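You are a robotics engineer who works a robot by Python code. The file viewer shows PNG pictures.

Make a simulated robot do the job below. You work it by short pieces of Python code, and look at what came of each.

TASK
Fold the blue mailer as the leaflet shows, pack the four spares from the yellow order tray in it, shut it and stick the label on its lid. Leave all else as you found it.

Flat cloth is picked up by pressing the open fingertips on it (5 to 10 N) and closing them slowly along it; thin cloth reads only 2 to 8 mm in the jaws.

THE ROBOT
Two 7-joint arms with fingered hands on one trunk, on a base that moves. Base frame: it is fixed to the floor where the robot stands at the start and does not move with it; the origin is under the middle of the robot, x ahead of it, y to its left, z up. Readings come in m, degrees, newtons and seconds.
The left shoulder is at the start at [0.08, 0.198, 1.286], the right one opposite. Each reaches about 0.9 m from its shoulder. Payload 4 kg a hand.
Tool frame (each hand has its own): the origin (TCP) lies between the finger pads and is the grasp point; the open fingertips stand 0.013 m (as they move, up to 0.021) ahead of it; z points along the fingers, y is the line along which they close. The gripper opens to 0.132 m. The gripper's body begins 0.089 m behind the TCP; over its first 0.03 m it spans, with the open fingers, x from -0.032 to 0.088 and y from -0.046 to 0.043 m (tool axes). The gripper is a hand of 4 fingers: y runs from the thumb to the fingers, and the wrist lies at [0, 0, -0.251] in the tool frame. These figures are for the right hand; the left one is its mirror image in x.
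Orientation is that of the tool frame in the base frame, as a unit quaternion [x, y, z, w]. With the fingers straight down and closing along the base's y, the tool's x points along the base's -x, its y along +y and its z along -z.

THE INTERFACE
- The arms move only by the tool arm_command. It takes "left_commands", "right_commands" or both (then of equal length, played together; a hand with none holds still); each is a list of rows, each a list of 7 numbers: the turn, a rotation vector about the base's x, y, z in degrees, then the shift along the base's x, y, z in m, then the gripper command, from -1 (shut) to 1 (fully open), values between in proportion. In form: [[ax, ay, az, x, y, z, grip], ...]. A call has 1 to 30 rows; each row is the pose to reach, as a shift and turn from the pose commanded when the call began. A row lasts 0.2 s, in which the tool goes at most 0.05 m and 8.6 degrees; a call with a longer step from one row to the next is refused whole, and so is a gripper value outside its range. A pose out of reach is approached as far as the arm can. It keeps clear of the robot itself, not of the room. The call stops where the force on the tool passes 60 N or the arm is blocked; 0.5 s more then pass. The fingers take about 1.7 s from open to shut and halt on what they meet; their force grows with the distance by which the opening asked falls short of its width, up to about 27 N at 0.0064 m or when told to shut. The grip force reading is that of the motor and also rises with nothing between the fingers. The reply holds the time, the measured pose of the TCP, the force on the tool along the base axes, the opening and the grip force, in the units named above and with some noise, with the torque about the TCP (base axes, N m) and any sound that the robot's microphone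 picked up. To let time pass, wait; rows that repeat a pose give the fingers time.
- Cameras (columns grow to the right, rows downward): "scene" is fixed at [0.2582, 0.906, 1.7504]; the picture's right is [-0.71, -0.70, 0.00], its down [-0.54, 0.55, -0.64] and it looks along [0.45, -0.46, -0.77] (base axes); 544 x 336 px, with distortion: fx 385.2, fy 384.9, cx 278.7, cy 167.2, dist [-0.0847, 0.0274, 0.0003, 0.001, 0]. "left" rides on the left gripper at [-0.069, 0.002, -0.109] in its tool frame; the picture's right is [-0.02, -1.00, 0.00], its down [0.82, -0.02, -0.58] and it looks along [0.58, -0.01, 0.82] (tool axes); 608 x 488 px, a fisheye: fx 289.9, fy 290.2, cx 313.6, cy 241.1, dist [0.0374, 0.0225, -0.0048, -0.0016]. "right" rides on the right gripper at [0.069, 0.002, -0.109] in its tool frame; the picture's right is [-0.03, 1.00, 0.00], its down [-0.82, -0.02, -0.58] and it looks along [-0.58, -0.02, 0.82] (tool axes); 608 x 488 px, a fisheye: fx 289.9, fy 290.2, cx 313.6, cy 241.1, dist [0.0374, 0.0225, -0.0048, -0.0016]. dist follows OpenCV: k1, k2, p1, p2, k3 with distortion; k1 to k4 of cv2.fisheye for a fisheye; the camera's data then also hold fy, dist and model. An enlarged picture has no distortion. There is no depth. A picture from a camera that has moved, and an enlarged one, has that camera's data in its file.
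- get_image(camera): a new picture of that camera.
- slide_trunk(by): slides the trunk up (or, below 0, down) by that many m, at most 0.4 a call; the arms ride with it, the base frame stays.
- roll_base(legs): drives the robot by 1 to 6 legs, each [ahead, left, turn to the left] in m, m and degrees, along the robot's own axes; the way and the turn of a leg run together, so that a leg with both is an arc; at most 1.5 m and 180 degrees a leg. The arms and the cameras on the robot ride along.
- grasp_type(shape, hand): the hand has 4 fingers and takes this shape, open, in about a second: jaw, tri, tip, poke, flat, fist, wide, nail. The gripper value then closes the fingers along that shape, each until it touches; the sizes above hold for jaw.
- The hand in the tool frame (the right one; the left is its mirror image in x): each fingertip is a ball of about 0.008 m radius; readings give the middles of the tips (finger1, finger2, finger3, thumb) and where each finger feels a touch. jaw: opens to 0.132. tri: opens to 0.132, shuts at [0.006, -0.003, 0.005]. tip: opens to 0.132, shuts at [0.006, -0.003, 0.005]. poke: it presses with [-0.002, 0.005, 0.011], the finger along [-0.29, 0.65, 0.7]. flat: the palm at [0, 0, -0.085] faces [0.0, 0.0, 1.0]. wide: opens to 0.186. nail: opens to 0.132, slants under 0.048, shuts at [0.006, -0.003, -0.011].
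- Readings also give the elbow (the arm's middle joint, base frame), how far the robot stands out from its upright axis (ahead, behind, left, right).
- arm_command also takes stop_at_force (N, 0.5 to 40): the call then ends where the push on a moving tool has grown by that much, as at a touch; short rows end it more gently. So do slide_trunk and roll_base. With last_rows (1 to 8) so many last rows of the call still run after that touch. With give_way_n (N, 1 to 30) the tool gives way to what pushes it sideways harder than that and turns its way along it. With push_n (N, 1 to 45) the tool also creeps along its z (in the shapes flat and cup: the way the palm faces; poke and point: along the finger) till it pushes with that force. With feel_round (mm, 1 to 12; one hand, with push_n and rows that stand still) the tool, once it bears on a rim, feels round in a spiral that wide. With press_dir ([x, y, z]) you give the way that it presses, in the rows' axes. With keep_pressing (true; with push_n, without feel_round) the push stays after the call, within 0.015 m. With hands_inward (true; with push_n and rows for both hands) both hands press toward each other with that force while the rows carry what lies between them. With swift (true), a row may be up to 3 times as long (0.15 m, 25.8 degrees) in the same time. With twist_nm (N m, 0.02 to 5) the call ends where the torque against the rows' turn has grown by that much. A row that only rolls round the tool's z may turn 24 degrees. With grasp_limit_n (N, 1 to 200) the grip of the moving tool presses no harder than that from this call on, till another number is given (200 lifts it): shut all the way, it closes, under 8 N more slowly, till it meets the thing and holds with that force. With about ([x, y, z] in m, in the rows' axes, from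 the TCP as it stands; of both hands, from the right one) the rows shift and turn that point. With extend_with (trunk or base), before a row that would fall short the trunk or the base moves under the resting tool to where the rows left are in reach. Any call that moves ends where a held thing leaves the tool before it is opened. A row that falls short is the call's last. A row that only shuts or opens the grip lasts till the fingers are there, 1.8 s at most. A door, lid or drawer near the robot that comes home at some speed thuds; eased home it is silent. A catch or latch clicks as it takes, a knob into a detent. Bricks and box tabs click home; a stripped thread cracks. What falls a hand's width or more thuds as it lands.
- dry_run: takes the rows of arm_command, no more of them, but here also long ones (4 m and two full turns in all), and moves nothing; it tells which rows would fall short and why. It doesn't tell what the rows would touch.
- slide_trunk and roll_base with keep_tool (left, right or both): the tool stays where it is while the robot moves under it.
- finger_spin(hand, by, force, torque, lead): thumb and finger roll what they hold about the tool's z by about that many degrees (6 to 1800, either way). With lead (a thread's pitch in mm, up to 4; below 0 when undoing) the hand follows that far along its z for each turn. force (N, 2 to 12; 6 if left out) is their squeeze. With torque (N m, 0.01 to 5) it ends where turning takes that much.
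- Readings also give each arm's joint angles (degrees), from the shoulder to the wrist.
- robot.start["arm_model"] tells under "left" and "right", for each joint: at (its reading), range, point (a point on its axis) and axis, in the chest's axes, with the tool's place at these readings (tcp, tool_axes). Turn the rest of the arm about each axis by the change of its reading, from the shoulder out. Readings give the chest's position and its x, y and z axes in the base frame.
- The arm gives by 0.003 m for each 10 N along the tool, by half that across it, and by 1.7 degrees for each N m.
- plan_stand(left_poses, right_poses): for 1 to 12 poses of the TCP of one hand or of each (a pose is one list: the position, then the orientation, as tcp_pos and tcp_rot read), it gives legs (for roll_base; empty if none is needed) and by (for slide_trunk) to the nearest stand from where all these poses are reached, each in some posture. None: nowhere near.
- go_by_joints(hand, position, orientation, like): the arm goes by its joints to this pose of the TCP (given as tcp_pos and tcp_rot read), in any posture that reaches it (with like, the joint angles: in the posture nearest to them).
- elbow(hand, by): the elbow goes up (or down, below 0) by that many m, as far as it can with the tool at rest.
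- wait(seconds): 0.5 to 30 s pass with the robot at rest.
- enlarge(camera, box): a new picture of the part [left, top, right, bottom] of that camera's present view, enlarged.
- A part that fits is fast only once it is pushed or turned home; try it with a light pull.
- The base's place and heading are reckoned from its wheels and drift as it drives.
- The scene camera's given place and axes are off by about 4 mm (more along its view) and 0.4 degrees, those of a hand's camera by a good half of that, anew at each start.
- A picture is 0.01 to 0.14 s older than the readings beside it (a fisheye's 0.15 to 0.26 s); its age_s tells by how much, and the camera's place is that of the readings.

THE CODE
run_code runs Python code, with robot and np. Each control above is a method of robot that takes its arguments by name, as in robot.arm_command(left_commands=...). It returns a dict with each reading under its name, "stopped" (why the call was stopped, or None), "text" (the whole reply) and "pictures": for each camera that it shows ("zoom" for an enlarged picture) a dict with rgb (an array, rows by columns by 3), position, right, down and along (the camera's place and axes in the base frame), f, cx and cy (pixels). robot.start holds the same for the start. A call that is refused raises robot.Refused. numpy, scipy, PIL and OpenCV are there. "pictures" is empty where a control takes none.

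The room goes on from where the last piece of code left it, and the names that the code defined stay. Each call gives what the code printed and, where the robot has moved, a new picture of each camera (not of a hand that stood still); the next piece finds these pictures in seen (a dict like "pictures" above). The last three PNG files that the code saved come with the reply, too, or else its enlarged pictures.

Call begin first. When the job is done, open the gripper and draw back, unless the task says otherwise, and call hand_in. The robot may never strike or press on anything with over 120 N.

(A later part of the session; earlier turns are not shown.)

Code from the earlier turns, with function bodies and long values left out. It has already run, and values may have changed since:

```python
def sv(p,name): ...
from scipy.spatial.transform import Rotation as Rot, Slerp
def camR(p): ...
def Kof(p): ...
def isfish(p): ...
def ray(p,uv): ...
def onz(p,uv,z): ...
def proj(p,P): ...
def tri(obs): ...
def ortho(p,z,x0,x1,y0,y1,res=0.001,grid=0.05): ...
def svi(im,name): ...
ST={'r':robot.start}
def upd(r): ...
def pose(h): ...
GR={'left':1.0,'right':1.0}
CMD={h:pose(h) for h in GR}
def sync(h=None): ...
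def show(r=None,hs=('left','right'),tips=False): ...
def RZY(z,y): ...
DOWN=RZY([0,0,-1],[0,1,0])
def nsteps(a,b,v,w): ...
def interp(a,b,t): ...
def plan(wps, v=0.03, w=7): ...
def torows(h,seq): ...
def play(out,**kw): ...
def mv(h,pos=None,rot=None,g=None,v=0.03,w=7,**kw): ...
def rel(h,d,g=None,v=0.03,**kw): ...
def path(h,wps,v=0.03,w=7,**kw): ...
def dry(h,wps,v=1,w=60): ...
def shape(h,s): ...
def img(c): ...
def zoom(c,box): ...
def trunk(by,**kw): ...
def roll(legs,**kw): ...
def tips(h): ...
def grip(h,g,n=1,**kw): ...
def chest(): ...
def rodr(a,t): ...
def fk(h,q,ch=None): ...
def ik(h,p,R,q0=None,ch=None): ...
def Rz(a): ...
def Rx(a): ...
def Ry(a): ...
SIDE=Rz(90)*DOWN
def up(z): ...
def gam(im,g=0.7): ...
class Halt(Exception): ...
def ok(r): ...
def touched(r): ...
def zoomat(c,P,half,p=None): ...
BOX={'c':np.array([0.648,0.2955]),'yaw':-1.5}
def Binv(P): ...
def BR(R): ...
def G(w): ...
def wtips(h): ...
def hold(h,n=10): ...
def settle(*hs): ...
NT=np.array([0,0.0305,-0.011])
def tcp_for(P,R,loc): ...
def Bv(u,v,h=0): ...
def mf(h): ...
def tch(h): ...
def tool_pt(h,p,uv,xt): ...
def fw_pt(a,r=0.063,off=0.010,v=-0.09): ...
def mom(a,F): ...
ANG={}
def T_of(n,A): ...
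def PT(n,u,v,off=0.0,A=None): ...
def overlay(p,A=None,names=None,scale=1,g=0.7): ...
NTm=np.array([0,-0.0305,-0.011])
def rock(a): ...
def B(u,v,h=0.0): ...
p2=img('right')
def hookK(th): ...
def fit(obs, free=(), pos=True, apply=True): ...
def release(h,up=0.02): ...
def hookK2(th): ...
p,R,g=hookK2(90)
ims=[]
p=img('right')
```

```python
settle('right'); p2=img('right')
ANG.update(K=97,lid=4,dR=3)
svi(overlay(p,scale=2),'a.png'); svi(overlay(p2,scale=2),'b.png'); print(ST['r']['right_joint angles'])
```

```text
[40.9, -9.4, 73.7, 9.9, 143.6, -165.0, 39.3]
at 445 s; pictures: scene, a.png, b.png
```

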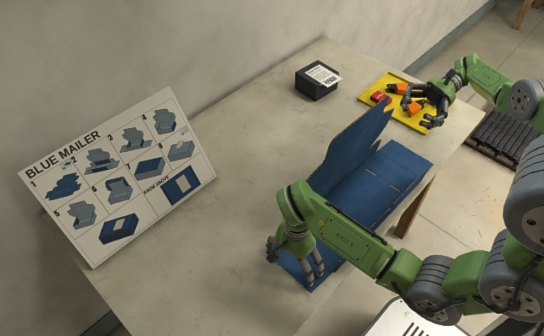

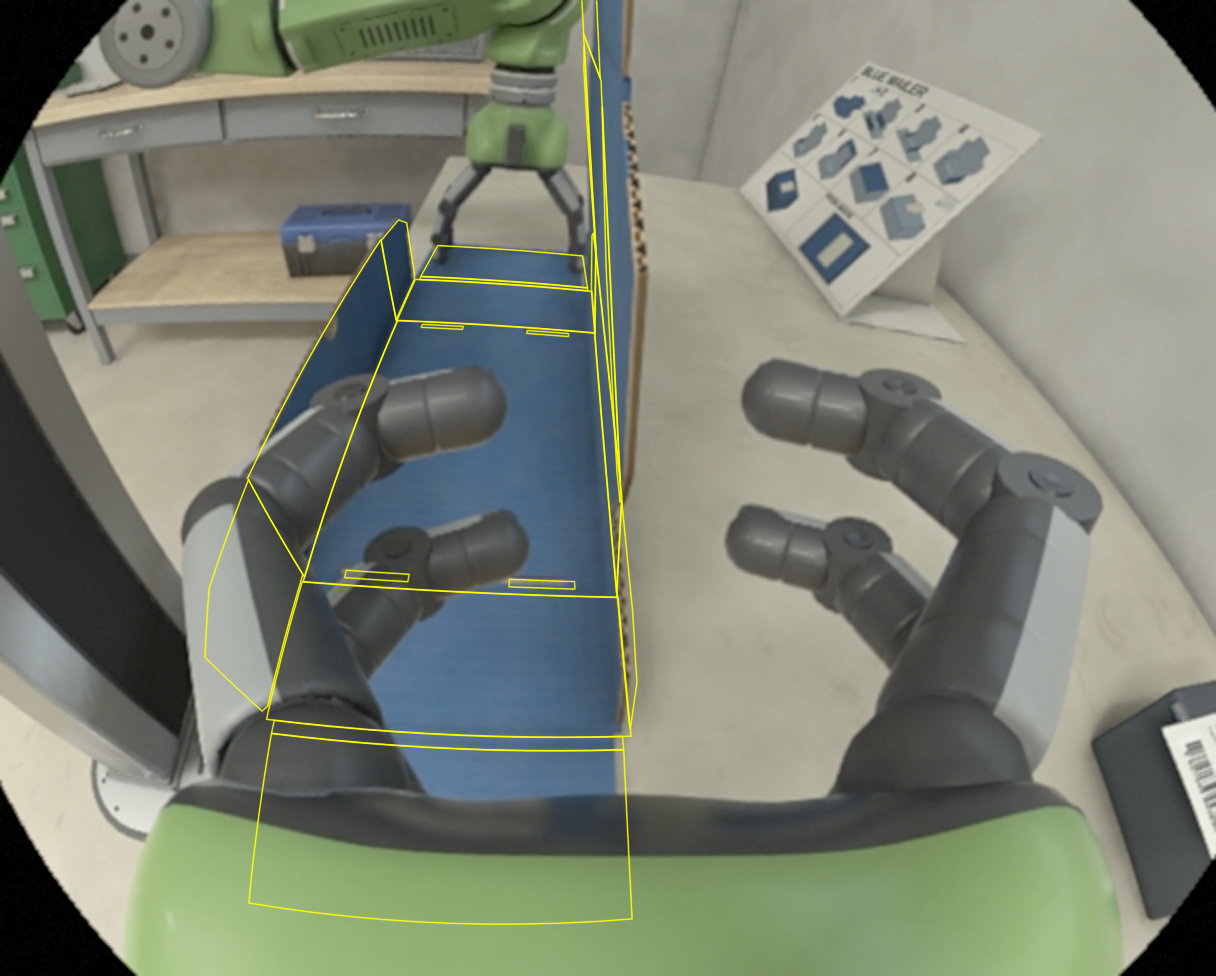

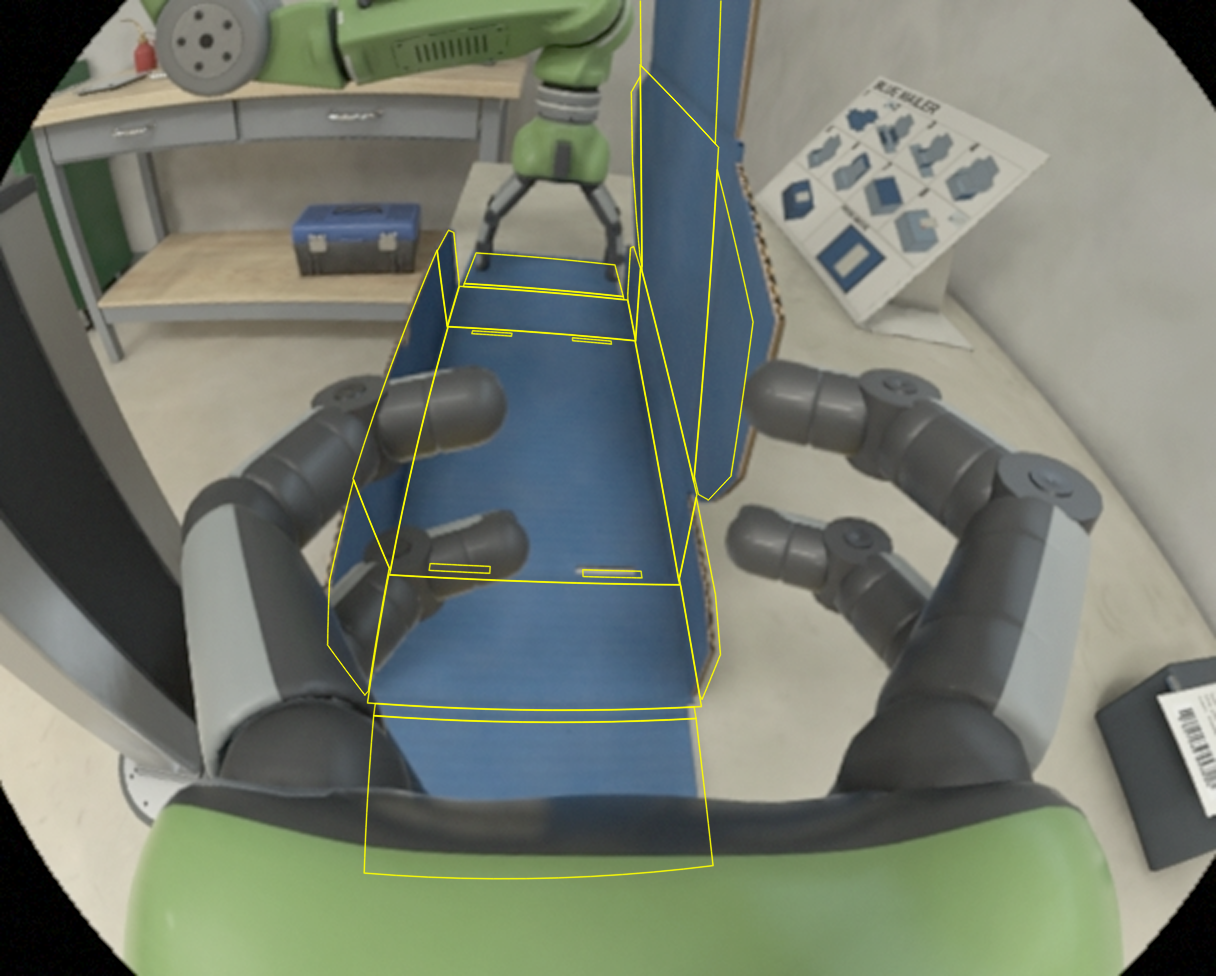

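```python
BOX['c']=np.array([0.540,0.2938]); ANG.update(K=97,lid=1,dR=1,F=84)
hold('left',30)
RH=BR(Ry(-28)*SIDE)
w=[([0.56,0.07,1.06],Rx(55)*Ry(-20)*Rz(-90)*DOWN),([0.54,0.12,1.06],Rx(25)*Ry(-25)*Rz(-10)*DOWN),([0.50,0.22,1.03],Ry(-28)*Rz(60)*DOWN),(tcp_for(B(-0.12,0.05,0.12),RH,NT),RH,G(0.045)),(tcp_for(fw_pt(66,v=0.05),RH,NT),RH)]
print(dry('right',w,v=0.06,w=14))
for p,R,*_ in w: print(ik('right',np.array(p),R,[10,-20,60,60,50,-110,0]))
```

```text
right hand would fall short: row 17, 18, 19, 20 (row 17: the arm would meet the robot's body; short by 0.029 m and 213.0 degrees; another posture of the arm reaches the last pose; with extend_with the robot looks for a place from which the rows are in reach)
right fingertips at the last pose, as now bent (base frame): [[0.421, 0.326, 0.906], [0.421, 0.362, 0.906], [0.475, 0.362, 0.936], [0.475, 0.326, 0.935]]
(array([  39.3464,  -39.2328,   90.0157,   44.1528,  106.7454, -133.6668,   31.8642]), np.float64(0.0007714932109438511))
(array([  18.1839,  -46.0876,   63.179 ,  102.4575,   72.7224, -123.2139,  -39.3627]), np.float64(0.0005397972331967875))
(array([ -33.2556,  -46.6843,   53.4177,  112.0854,   23.9024, -116.549 ,  -82.1812]), np.float64(0.001035071833199771))
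(array([ -61.0204,  -39.4389,   56.4099,   91.7741,   14.0661, -115.3539,  -85.6684]), np.float64(0.0009036591124605803))
(array([ -60.8944,  -38.7444,   52.643 ,   83.3877,    6.7466, -100.6143,  -88.3243]), np.float64(0.0008962106694926537))
at 446 s; pictures: scene
```

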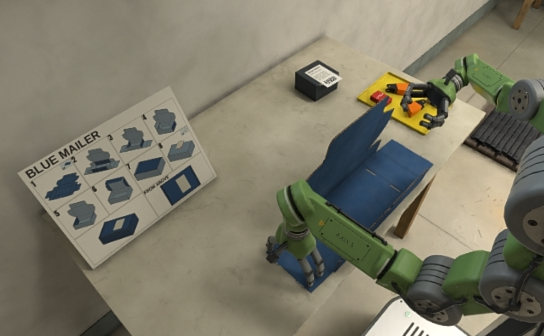

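```python
release('left',0.03); ok(rel('left',[0,0.02,0.09]))
ok(path('right',[([0.56,0.06,1.06],Rx(55)*Ry(-20)*Rz(-90)*DOWN),([0.58,0.05,1.06],Rx(30)*Ry(-20)*Rz(-30)*DOWN)]))
roll([[-0.11,0,0]]); upd(robot.wait(seconds=1.5)); sync(); print(ST['r']['robot x, y, heading'],ST['r']['chest position'])
ok(mv('left',B(-0.02,0.26,0.12),BR(SIDE)))
RH=BR(Ry(-28)*SIDE)
w=[([0.47,0.14,1.05],Rx(10)*Ry(-25)*Rz(30)*DOWN),(tcp_for(B(-0.12,-0.03,0.14),RH,NT),RH,G(0.045))]
print(dry('right',w+[(tcp_for(B(-0.12,0.05,0.12),RH,NT),RH),(tcp_for(fw_pt(66,v=0.05),RH,NT),RH)],v=0.06,w=14))
ok(path('right',w)); settle('left','right')
pl=img('left'); pr_=img('right')
svi(overlay(pr_,scale=2),'a.png'); svi(overlay(pl,scale=2),'b.png')
```

```text
[0.0127, 0.2989, 0.0] [0.0115, 0.2991, 1.4113]
every row is in reach
right fingertips at the last pose, as now bent (base frame): [[0.419, 0.326, 0.904], [0.42, 0.362, 0.905], [0.473, 0.362, 0.934], [0.474, 0.326, 0.933]]
at 463 s; pictures: scene, right, left, a.png, b.png
```

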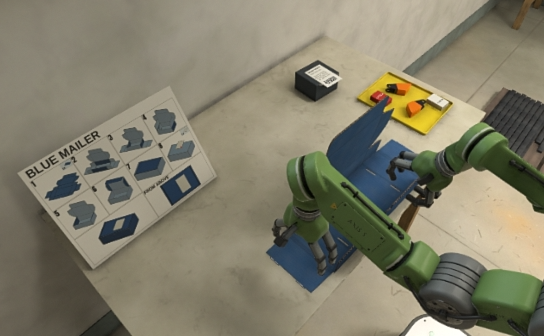

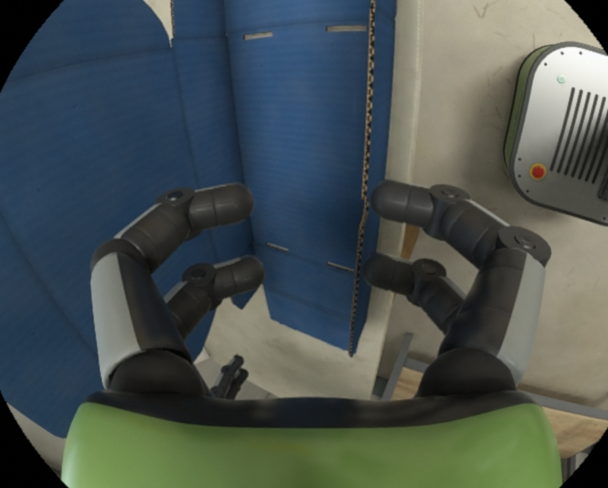

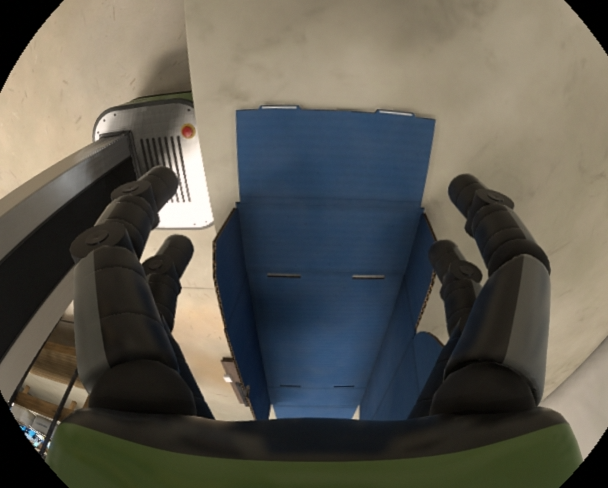

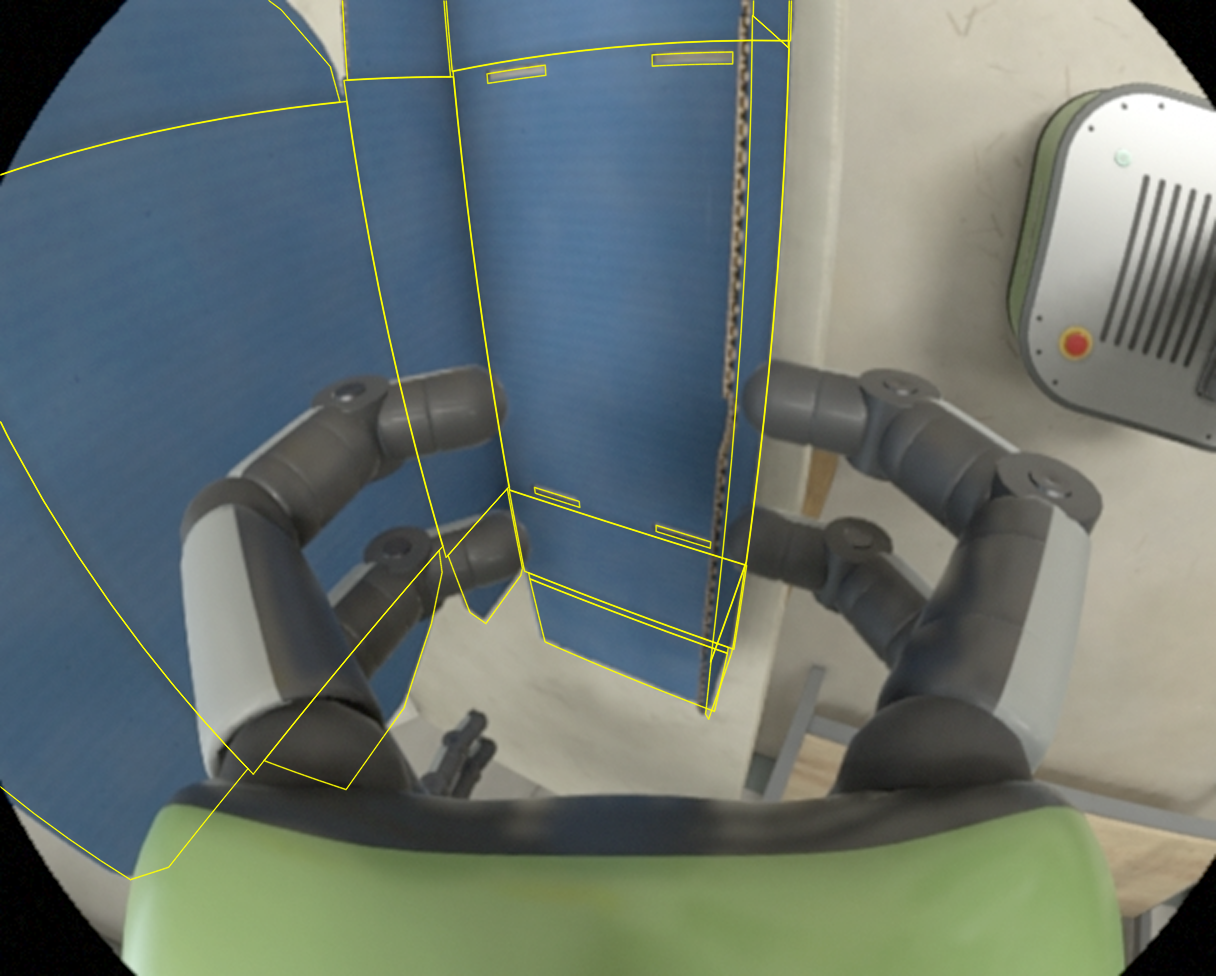

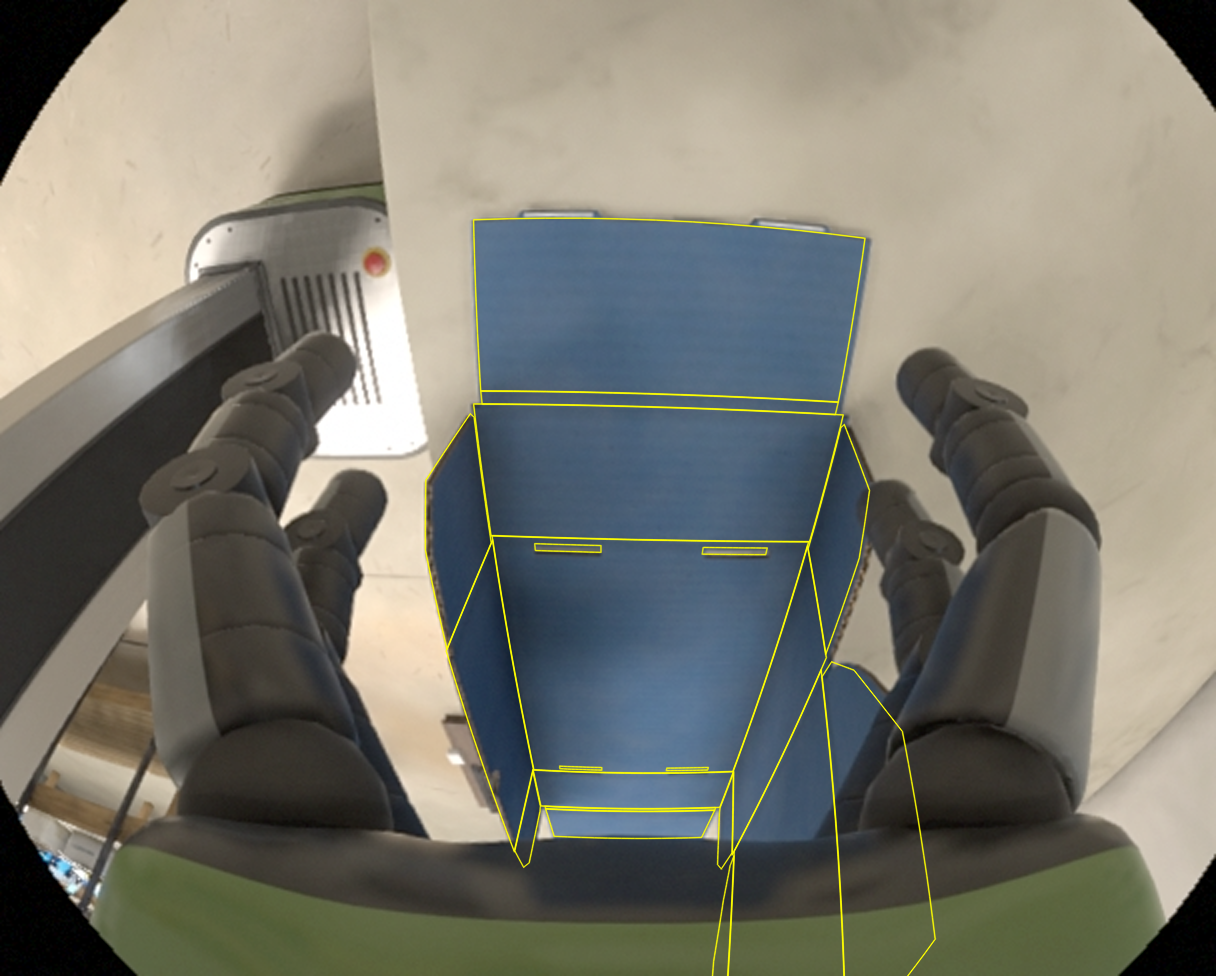

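```python
ok(mv('left',B(0,0.260,0.028),BR(SIDE)))
touched(rel('left',[0,0,-0.025],v=0.002,stop_at_force=3)); hold('left',28)
settle('right')
ok(path('right',[(tcp_for(B(-0.12,0.05,0.12),RH,NT),RH),(tcp_for(fw_pt(70,v=0.05),RH,NT),RH)],v=0.015))
for a in (85,100,112,122,128):
    ok(mv('right',tcp_for(fw_pt(a,v=0.05),RH,NT),v=0.006)); settle(); print(a,Binv(wtips('right')[:2].mean(0)),mf('right'),mf('left'))
ANG['F']=129; svi(overlay(img('right'),scale=1.5),'a.png')
upd(robot.wait(seconds=2))
ok(path('right',[(tcp_for(fw_pt(a,v=0.05),RH,NT),RH) for a in (115,100,90,80,70)],v=0.008))
ok(mv('right',tcp_for(B(-0.12,0.0,0.14),RH,NT))); upd(robot.wait(seconds=20))
ANG['F']=92; svi(overlay(img('right'),scale=1.5),'b.png')
```

```text
85 [-0.0942  0.0502  0.0599] [-0.73 -0.33  0.27] [ 1.4   1.27 27.66]
100 [-0.0778  0.0514  0.062 ] [-1.79  0.69  0.79] [ 1.85  0.27 27.19]
112 [-0.0669  0.0509  0.0609] [-2.1   0.13  0.57] [ 1.44  0.92 27.53]
122 [-0.0574  0.0512  0.0567] [-3.03  0.61  1.32] [ 2.13  0.02 26.99]
128 [-0.0499  0.05    0.0547] [-3.26  0.5   1.07] [ 1.45  0.44 26.26]
at 507 s; pictures: scene, right, left, a.png, b.png
```

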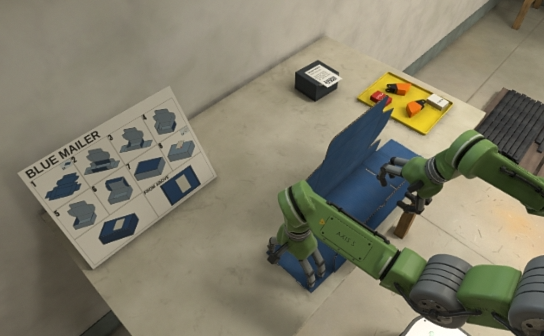

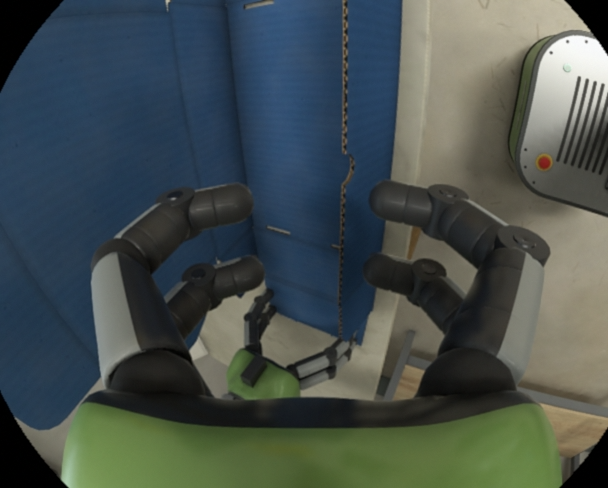

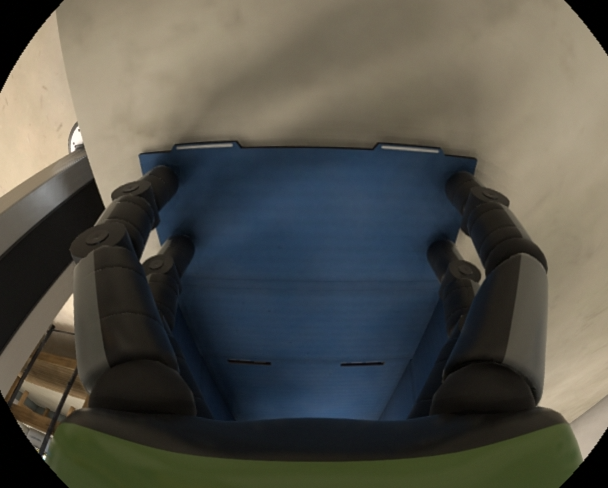

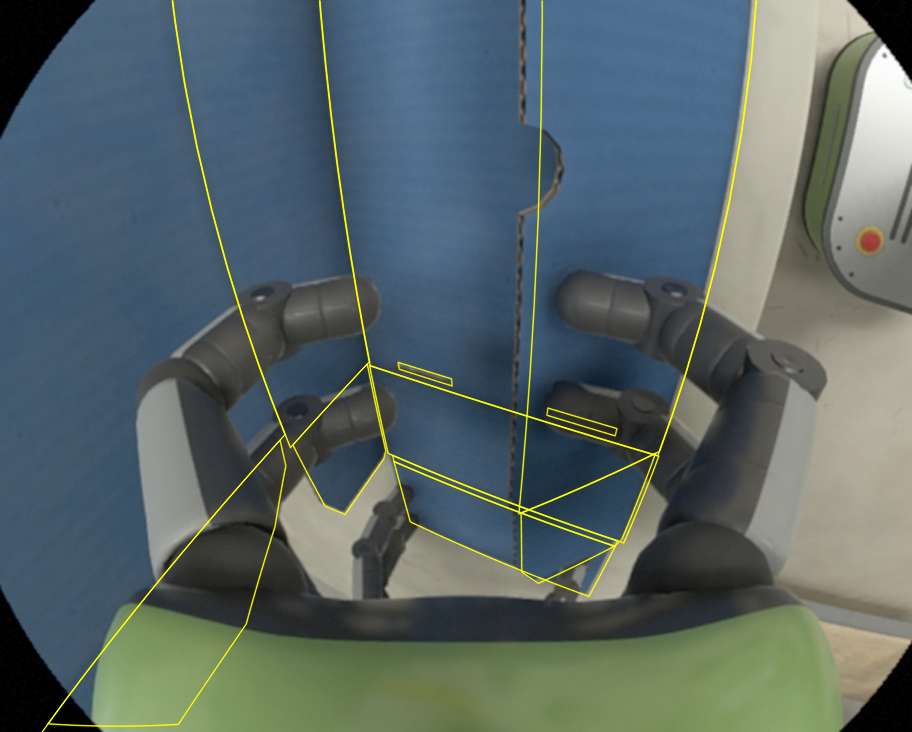

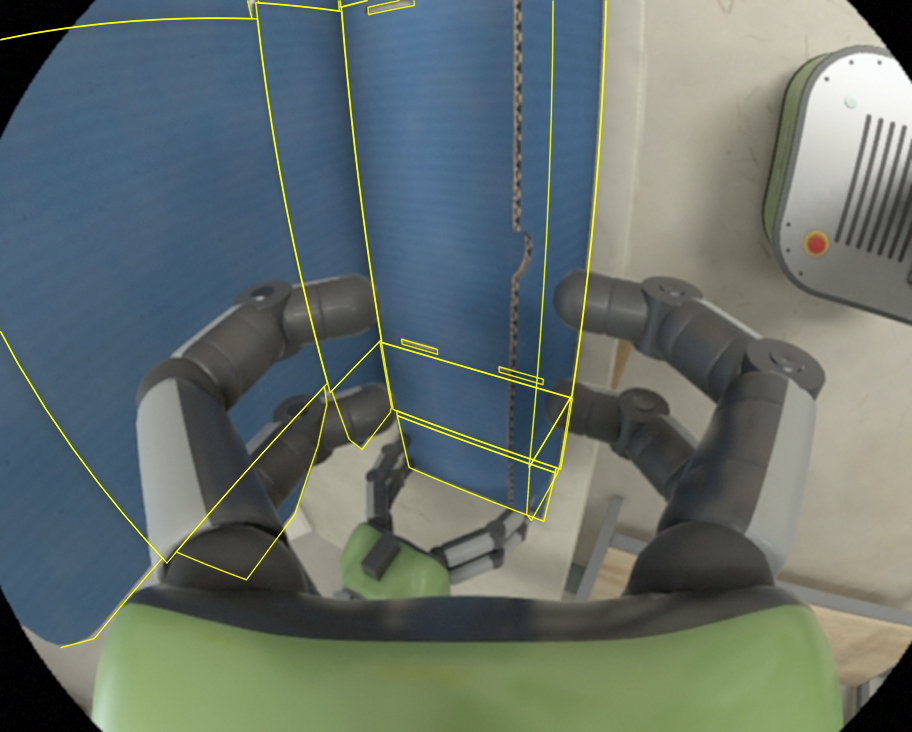

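```python
from scipy.ndimage import map_coordinates, gaussian_filter1d
def edge_angle(p,n,a,b,rng,key=None):
    key=key or n; g=np.asarray(p['rgb']).astype(float); g=g[...,0]-0.5*g[...,2]; sc=[]
    A=np.arange(rng[0],rng[1],0.25)
    for t in A:
        P0=PT(n,*a,0,{key:t});P1=PT(n,*b,0,{key:t}); L=np.linalg.norm(P1-P0); k=int(L/0.0005)
        uv=proj(p,P0+(P1-P0)*np.linspace(0,1,k)[:,None]); s=map_coordinates(g,[uv[:,1],uv[:,0]],order=1,mode='nearest')
        sc.append(np.mean(np.abs(s-gaussian_filter1d(s,6))))
    sc=gaussian_filter1d(np.array(sc),2); return float(A[sc.argmax()]),round(float(sc.max()/np.median(sc)),1)
def angF(): return edge_angle(img('right'),'F',(-0.16,-0.08),(-0.16,0.10),(60,125))
for dt in (0.5,20,30,30,30):
    upd(robot.wait(seconds=dt)); print(ST['r']['time_s'],angF())
```

```text
507.2 (102.0, 8.6)
527.2 (101.75, 8.8)
557.2 (101.75, 8.7)
587.2 (101.75, 8.8)
617.2 (101.75, 8.6)
at 617 s; pictures: scene
```

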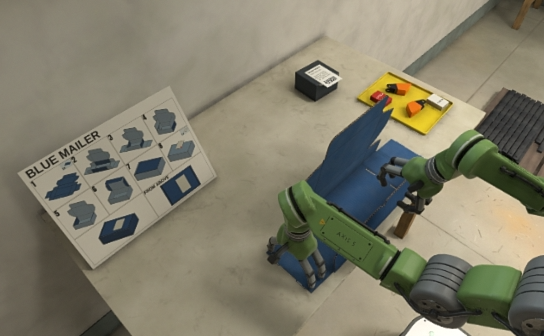

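```python
def unfoldF(to,log=True):
    cur=ANG['F']
    ok(path('right',[(tcp_for(B(-0.04,0.05,0.11),RH,NTm),RH),(tcp_for(fw_pt(cur+12,off=-0.010,v=0.05),RH,NTm),RH)],v=0.02))
    for a in np.linspace(cur,to,5):
        ok(mv('right',tcp_for(fw_pt(a,off=-0.010,v=0.05),RH,NTm),v=0.006))
        if log: settle(); print(round(a,1),mf('right'),angF())
    upd(robot.wait(seconds=1))
    ok(path('right',[(tcp_for(fw_pt(a,off=-0.010,v=0.05),RH,NTm),RH) for a in np.linspace(to,cur+5,5)],v=0.008))
    ok(mv('right',tcp_for(B(-0.06,0.04,0.13),RH,NTm)))
    for dt in (0.5,5,10,10):
        upd(robot.wait(seconds=dt)); a=angF(); print(ST['r']['time_s'],a)
    ANG['F']=a[0]
ANG['F']=101.75
unfoldF(66)
```

```text
101.8 [0.3  0.01 0.27] (100.75, 5.0)
92.8 [0.03 0.24 0.23] (99.0, 6.0)
83.9 [0.75 0.13 0.14] (90.0, 8.0)
74.9 [ 1.   -0.15 -0.46] (81.0, 8.3)
66.0 [ 1.61 -1.22  0.38] (72.0, 10.6)
630.5 (84.5, 12.3)
635.5 (84.5, 11.8)
645.5 (84.5, 11.8)
655.5 (84.5, 11.9)
at 655 s; pictures: scene, right
```

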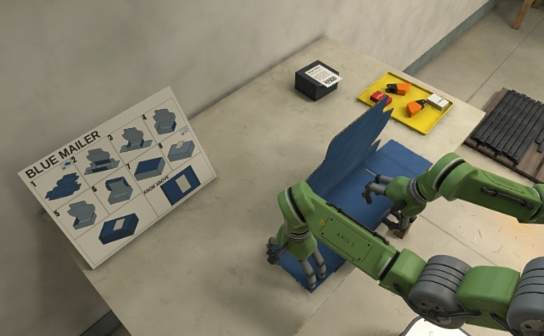

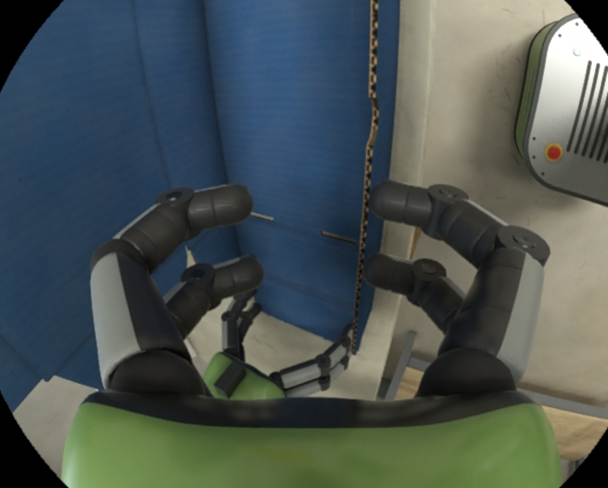

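```python
SOFF=np.array([0.007,-0.014,0.0])
def sc(box=None):
    p=dict(img('scene') if box is None else zoom('scene',box)); p['position']=np.array(p['position'])+SOFF; return p
def scz(P,half=90):
    p=sc(); u=proj(p,P)[0]; hy=half*336/544; u=np.clip(u,[half,hy],[544-half,336-hy]); return sc([u[0]-half,u[1]-hy,u[0]+half,u[1]+hy])
svi(overlay(scz(B(0,0,0.12),150),scale=2),'a.png')
ok(mv('right',B(0.01,0.0,0.115),RH))
for u in (0.025,0.035,0.045):
    ok(mv('right',B(u,0.0,0.115),v=0.004)); settle(); print(u,mf('right'),tch('right'))
ok(mv('right',B(-0.06,-0.04,0.13),v=0.015))
ANG['K']=88
svi(overlay(scz(B(0,0,0.12),150),scale=2),'b.png'); svi(overlay(img('right'),scale=1.5),'c.png')
```

```text
0.025 [-0.25  0.02  0.04] None
0.035 [-0.26  0.52 -0.24] None
0.045 [-0.12 -0.02  0.21] [None, None, None, [0.0168, -0.0593, -0.0114]]
at 663 s; pictures: scene, right, a.png, b.png, c.png
```

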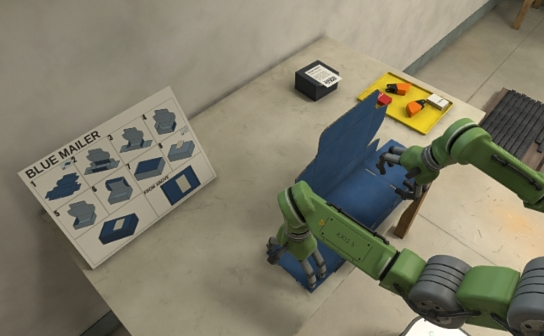

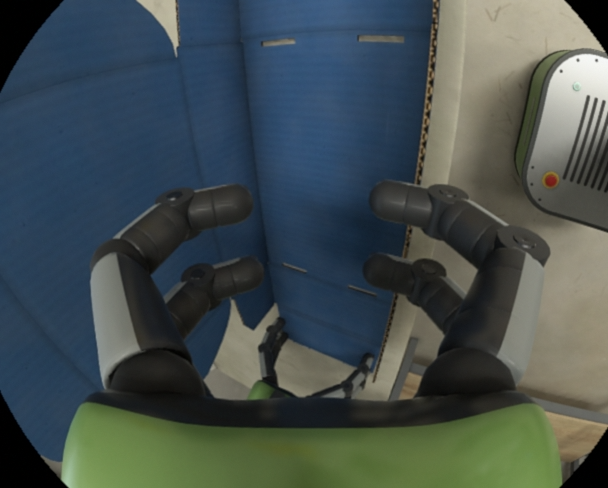

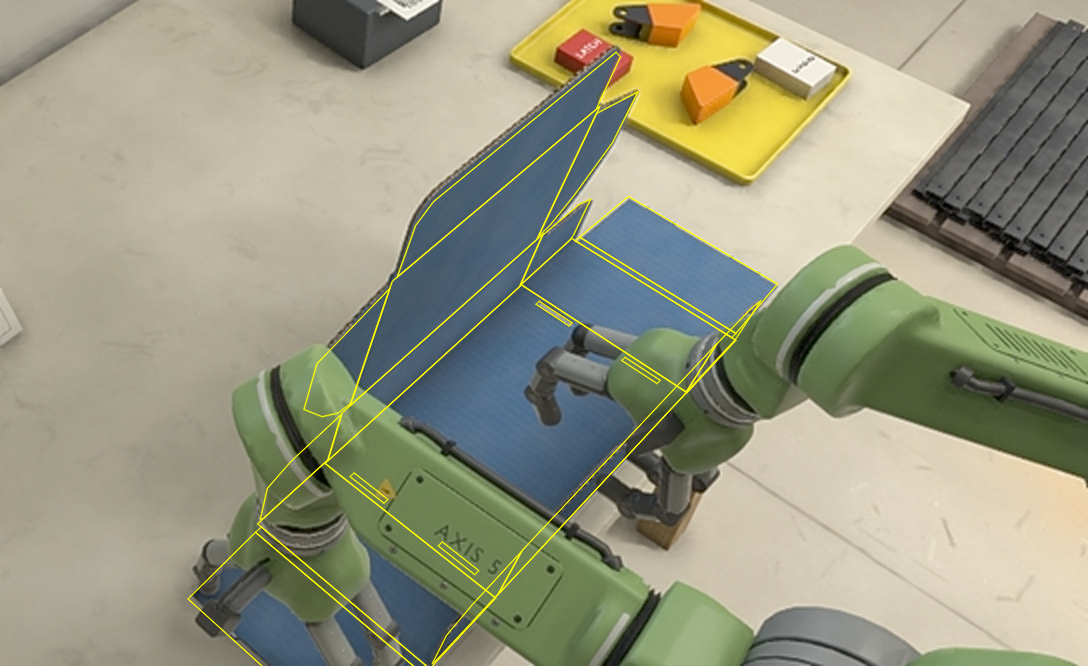

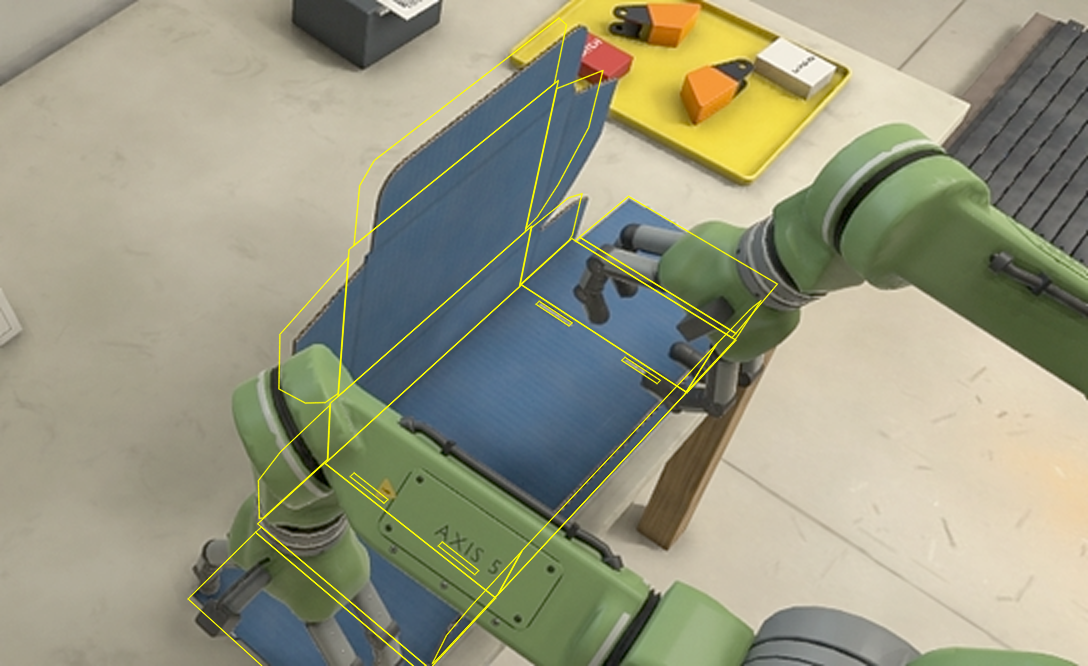

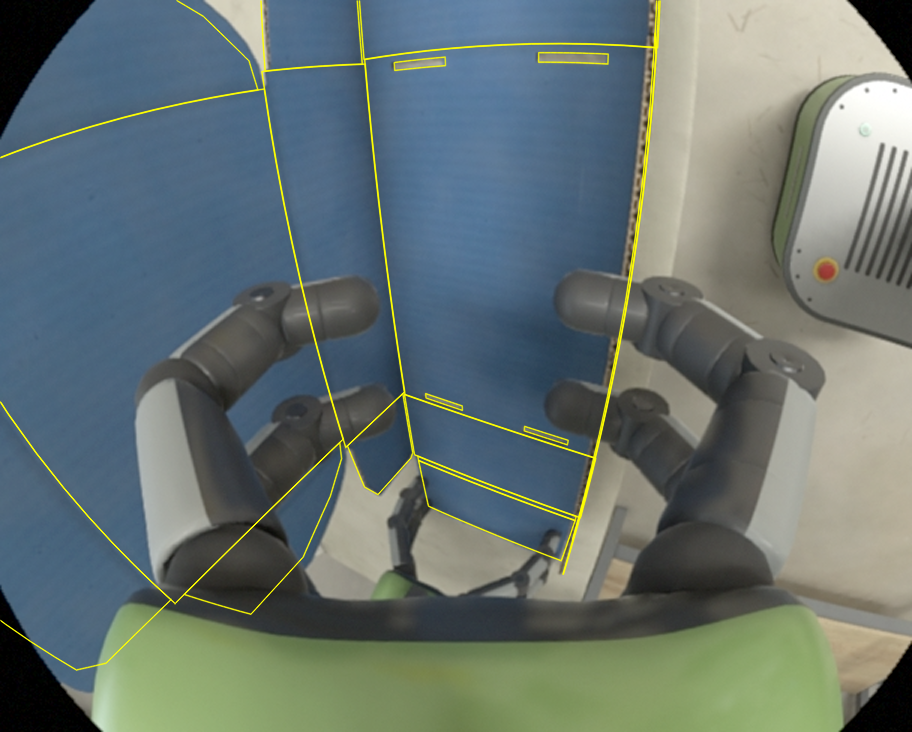

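```python
ANG.update(K=90.5,lid=1,F=87)
ok(mv('right',[0.47,0.12,1.03],Rx(10)*Ry(-20)*Rz(30)*DOWN))
release('left',0.03); ok(rel('left',[0,0,0.06])); trunk(-0.05); settle('left','right'); print(ST['r']['chest position'])
ok(mv('left',B(0,0.260,0.028),BR(SIDE)))
touched(rel('left',[0,0,-0.025],v=0.002,stop_at_force=3)); hold('left',15)
INNER=Rz(-90)*DOWN
def mirror(R):   # right-hand orientation -> left-hand orientation
    M=np.diag([1,-1,1.]); return Rot.from_matrix(M@R.as_matrix()@np.diag([-1,1,1.]))
def HR(h,R): return BR(R if h=='right' else mirror(R))
def HS(h): return -1 if h=='right' else 1
def HL(h,loc): return np.array(loc)*([1,1,1] if h=='right' else [-1,1,1])
def earpose(h,half,v,hh=0.046):
    w=2*half-0.016; zt=np.interp(w,[0,0.132,0.16,0.1845],[0.005,0.005,-0.002,-0.013])
    R=HR(h,Rx(55)*INNER)
    return tcp_for(B(0,HS(h)*v,hh),R,HL(h,[0.018,0,zt])),R,float(np.clip(w/0.092-1,-1,1))
w=[([0.50,0.04,1.0],Rx(35)*Ry(-10)*Rz(-35)*DOWN),earpose('right',0.10,0.235,0.075)[:2]]
print(dry('right',w+[earpose('right',0.1,0.185)[:2],earpose('right',0.034,0.10)[:2]],v=0.06,w=14))
settle('right'); ok(path('right',w)); shape('right','wide'); grip('right',1,3)
ok(path('right',[earpose('right',0.10,0.225)],v=0.01)); settle(); print(Binv(wtips('right')),ST['r']['right_joint angles'])
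svi(overlay(img('right'),scale=1.5),'a.png')
```

```text
[0.0129, 0.3, 1.3547]
every row is in reach
right fingertips at the last pose, as now bent (base frame): [[0.569, 0.181, 0.908], [0.569, 0.161, 0.878], [0.508, 0.16, 0.879], [0.508, 0.18, 0.908]]
[[ 0.1023 -0.2251  0.046 ]
 [ 0.1007 -0.2449  0.0165]
 [-0.1004 -0.2453  0.0157]
 [-0.1011 -0.2268  0.0467]] [28.1, 20.9, 39.0, 15.2, 94.6, -129.8, 17.7]
at 685 s; pictures: scene, right, a.png
```

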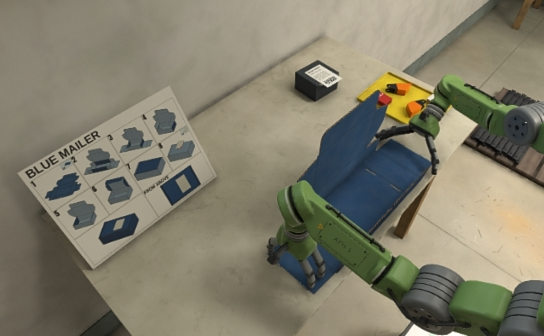

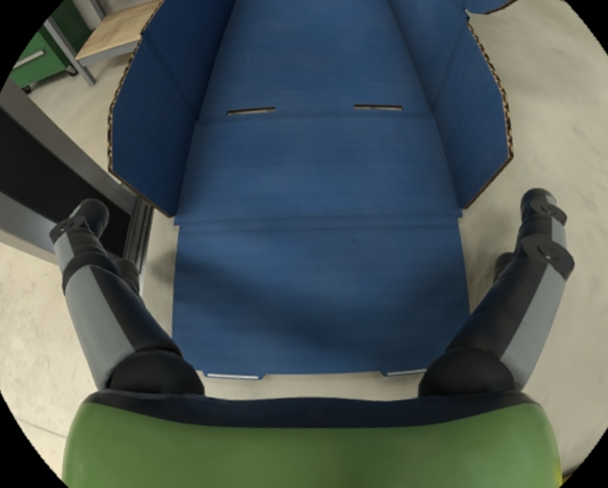

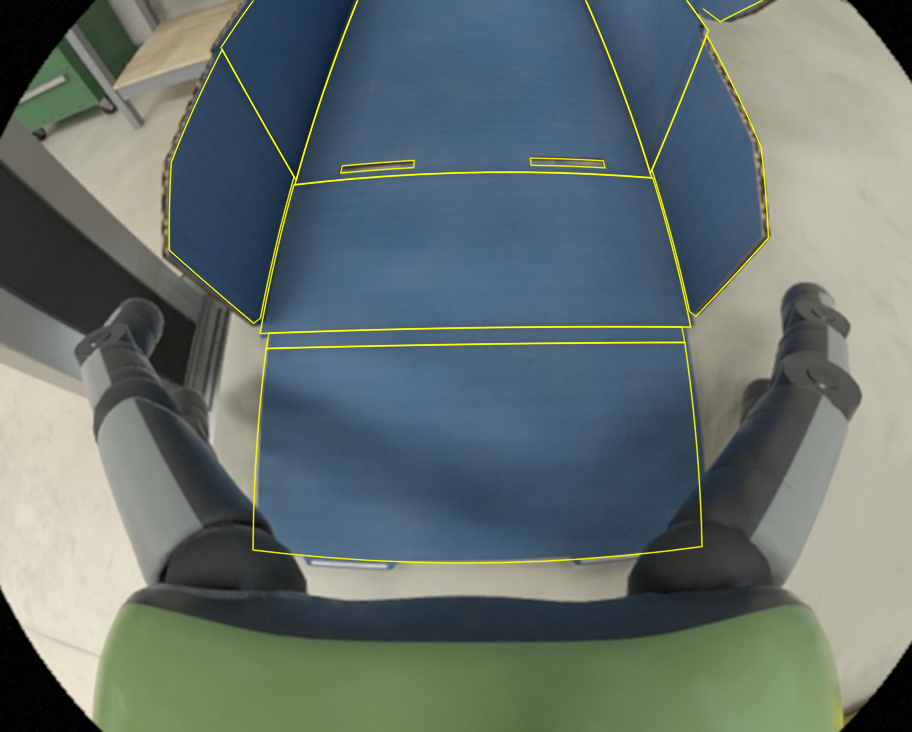

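```python
def earstep(a):
    t=np.radians(a); half=max(0.034,0.0845-0.06*np.sin(t)+0.009*np.cos(t)) if a<70 else 0.034
    r=(0.0845-half+0.009*np.cos(t))/np.sin(t) if a>5 else 0.06
    return half,0.128+r*np.cos(t)+0.009*np.sin(t)
ok(path('right',[earpose('right',0.10,0.188)],v=0.005,stop_at_force=3))
for a in (0,15,30,45,60):
    p,R,g=earpose('right',*earstep(a))
    ok(play({'right':[(CMD['right'][0]+(p-CMD['right'][0])*k/4,R,GR['right']+(g-GR['right'])*k/4) for k in (1,2,3,4,4,4)]}))
    print(a,np.round(earstep(a),4),Binv(wtips('right'))[[0,3]].round(4).tolist(),mf('right'),ST['r']['right_gripper_force'],[t is not None for t in (tch('right') or [])])
ANG.update(eFR=60,eKR=60); svi(overlay(img('right'),scale=1.5),'a.png')
```

```text
0 [0.0935 0.188 ] [[0.0817, -0.1821, 0.0434], [-0.0857, -0.1853, 0.0454]] [ 0.08 -0.85  0.93] 2.4 [False, True, False, True]
15 [0.0777 0.1883] [[0.0622, -0.1842, 0.0445], [-0.0661, -0.1853, 0.0459]] [ 1.08 -0.79  1.66] 2.2 [True, True, True, True]
30 [0.0623 0.1845] [[0.0615, -0.1833, 0.0475], [-0.0793, -0.1865, 0.0485]] [ 0.05 -0.25  0.02] 24.0 [False, False, True, True]
45 [0.0484 0.1768] [[0.0363, -0.179, 0.0475], [-0.0546, -0.176, 0.0464]] [-1.77 -6.3   2.07] 0.0 [True, False, True, True]
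60 [0.037  0.1658] [[0.0201, -0.1657, 0.0477], [-0.0395, -0.1634, 0.0483]] [-0.54 -0.95 -0.17] 0.0 [False, False, False, True]
at 699 s; pictures: scene, right, a.png
```

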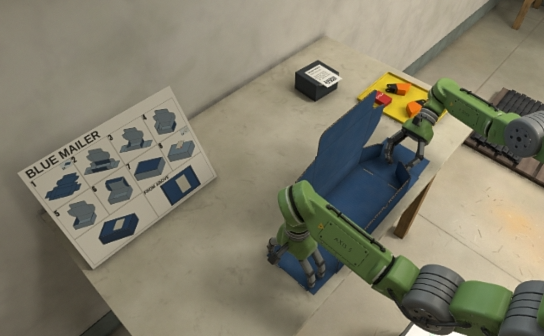

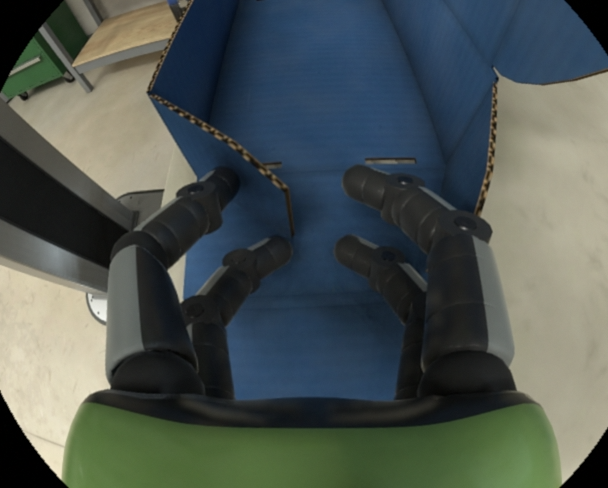

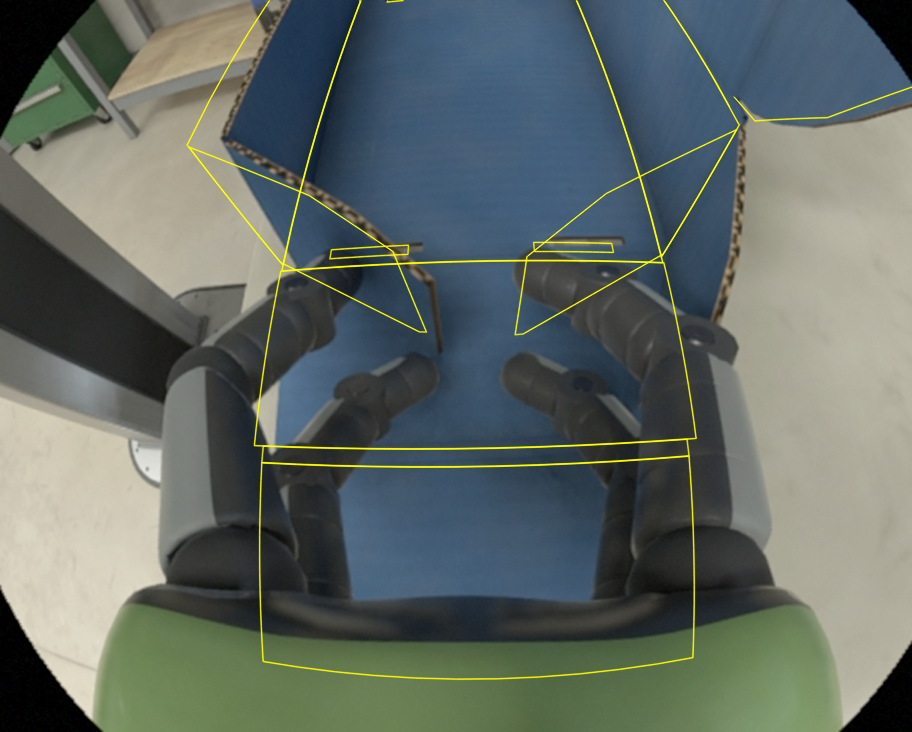

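```python
ok(rel('right',[0,-0.03,0.0],v=0.005)); ok(rel('right',[0.0,-0.055,0.02],v=0.01)); show(hs=['right'])
shape('right','jaw'); grip('right',-1,8); grip('right',G(0.002),3); settle('right'); print(tips('right'),ST['r']['right_gripper_force'])
hold('left',25)
ANG.update(eFR=28,eKR=0); pr_=img('right'); svi(overlay(pr_,scale=2),'a.png')
```

```text
t 704.0 stopped: None
  right [0.5385 0.0269 0.9059] z [-0.    0.82 -0.57] y [ 1.  0. -0.] F [0.4, -0.5, 1.1] w 0.0585 gf 0.0
  > left_still pressing with: 15
  > left_touch: [[-0.0178, 0.073, 0.0134], [0.0191, 0.0735, 0.0119], [0.0182, -0.0673, 0.0117], [-0.0177, -0.0673, 0.0122]]
  > right joints allow a turn about the tool's z of: [150.0, -210.0]
  > stops so far: 1
[[ 0.0176  0.0036  0.0046]
 [-0.0185  0.003   0.0046]
 [-0.0181 -0.0064  0.0056]
 [ 0.0177 -0.0053  0.005 ]] 26.6
at 720 s; pictures: scene, right, a.png
```

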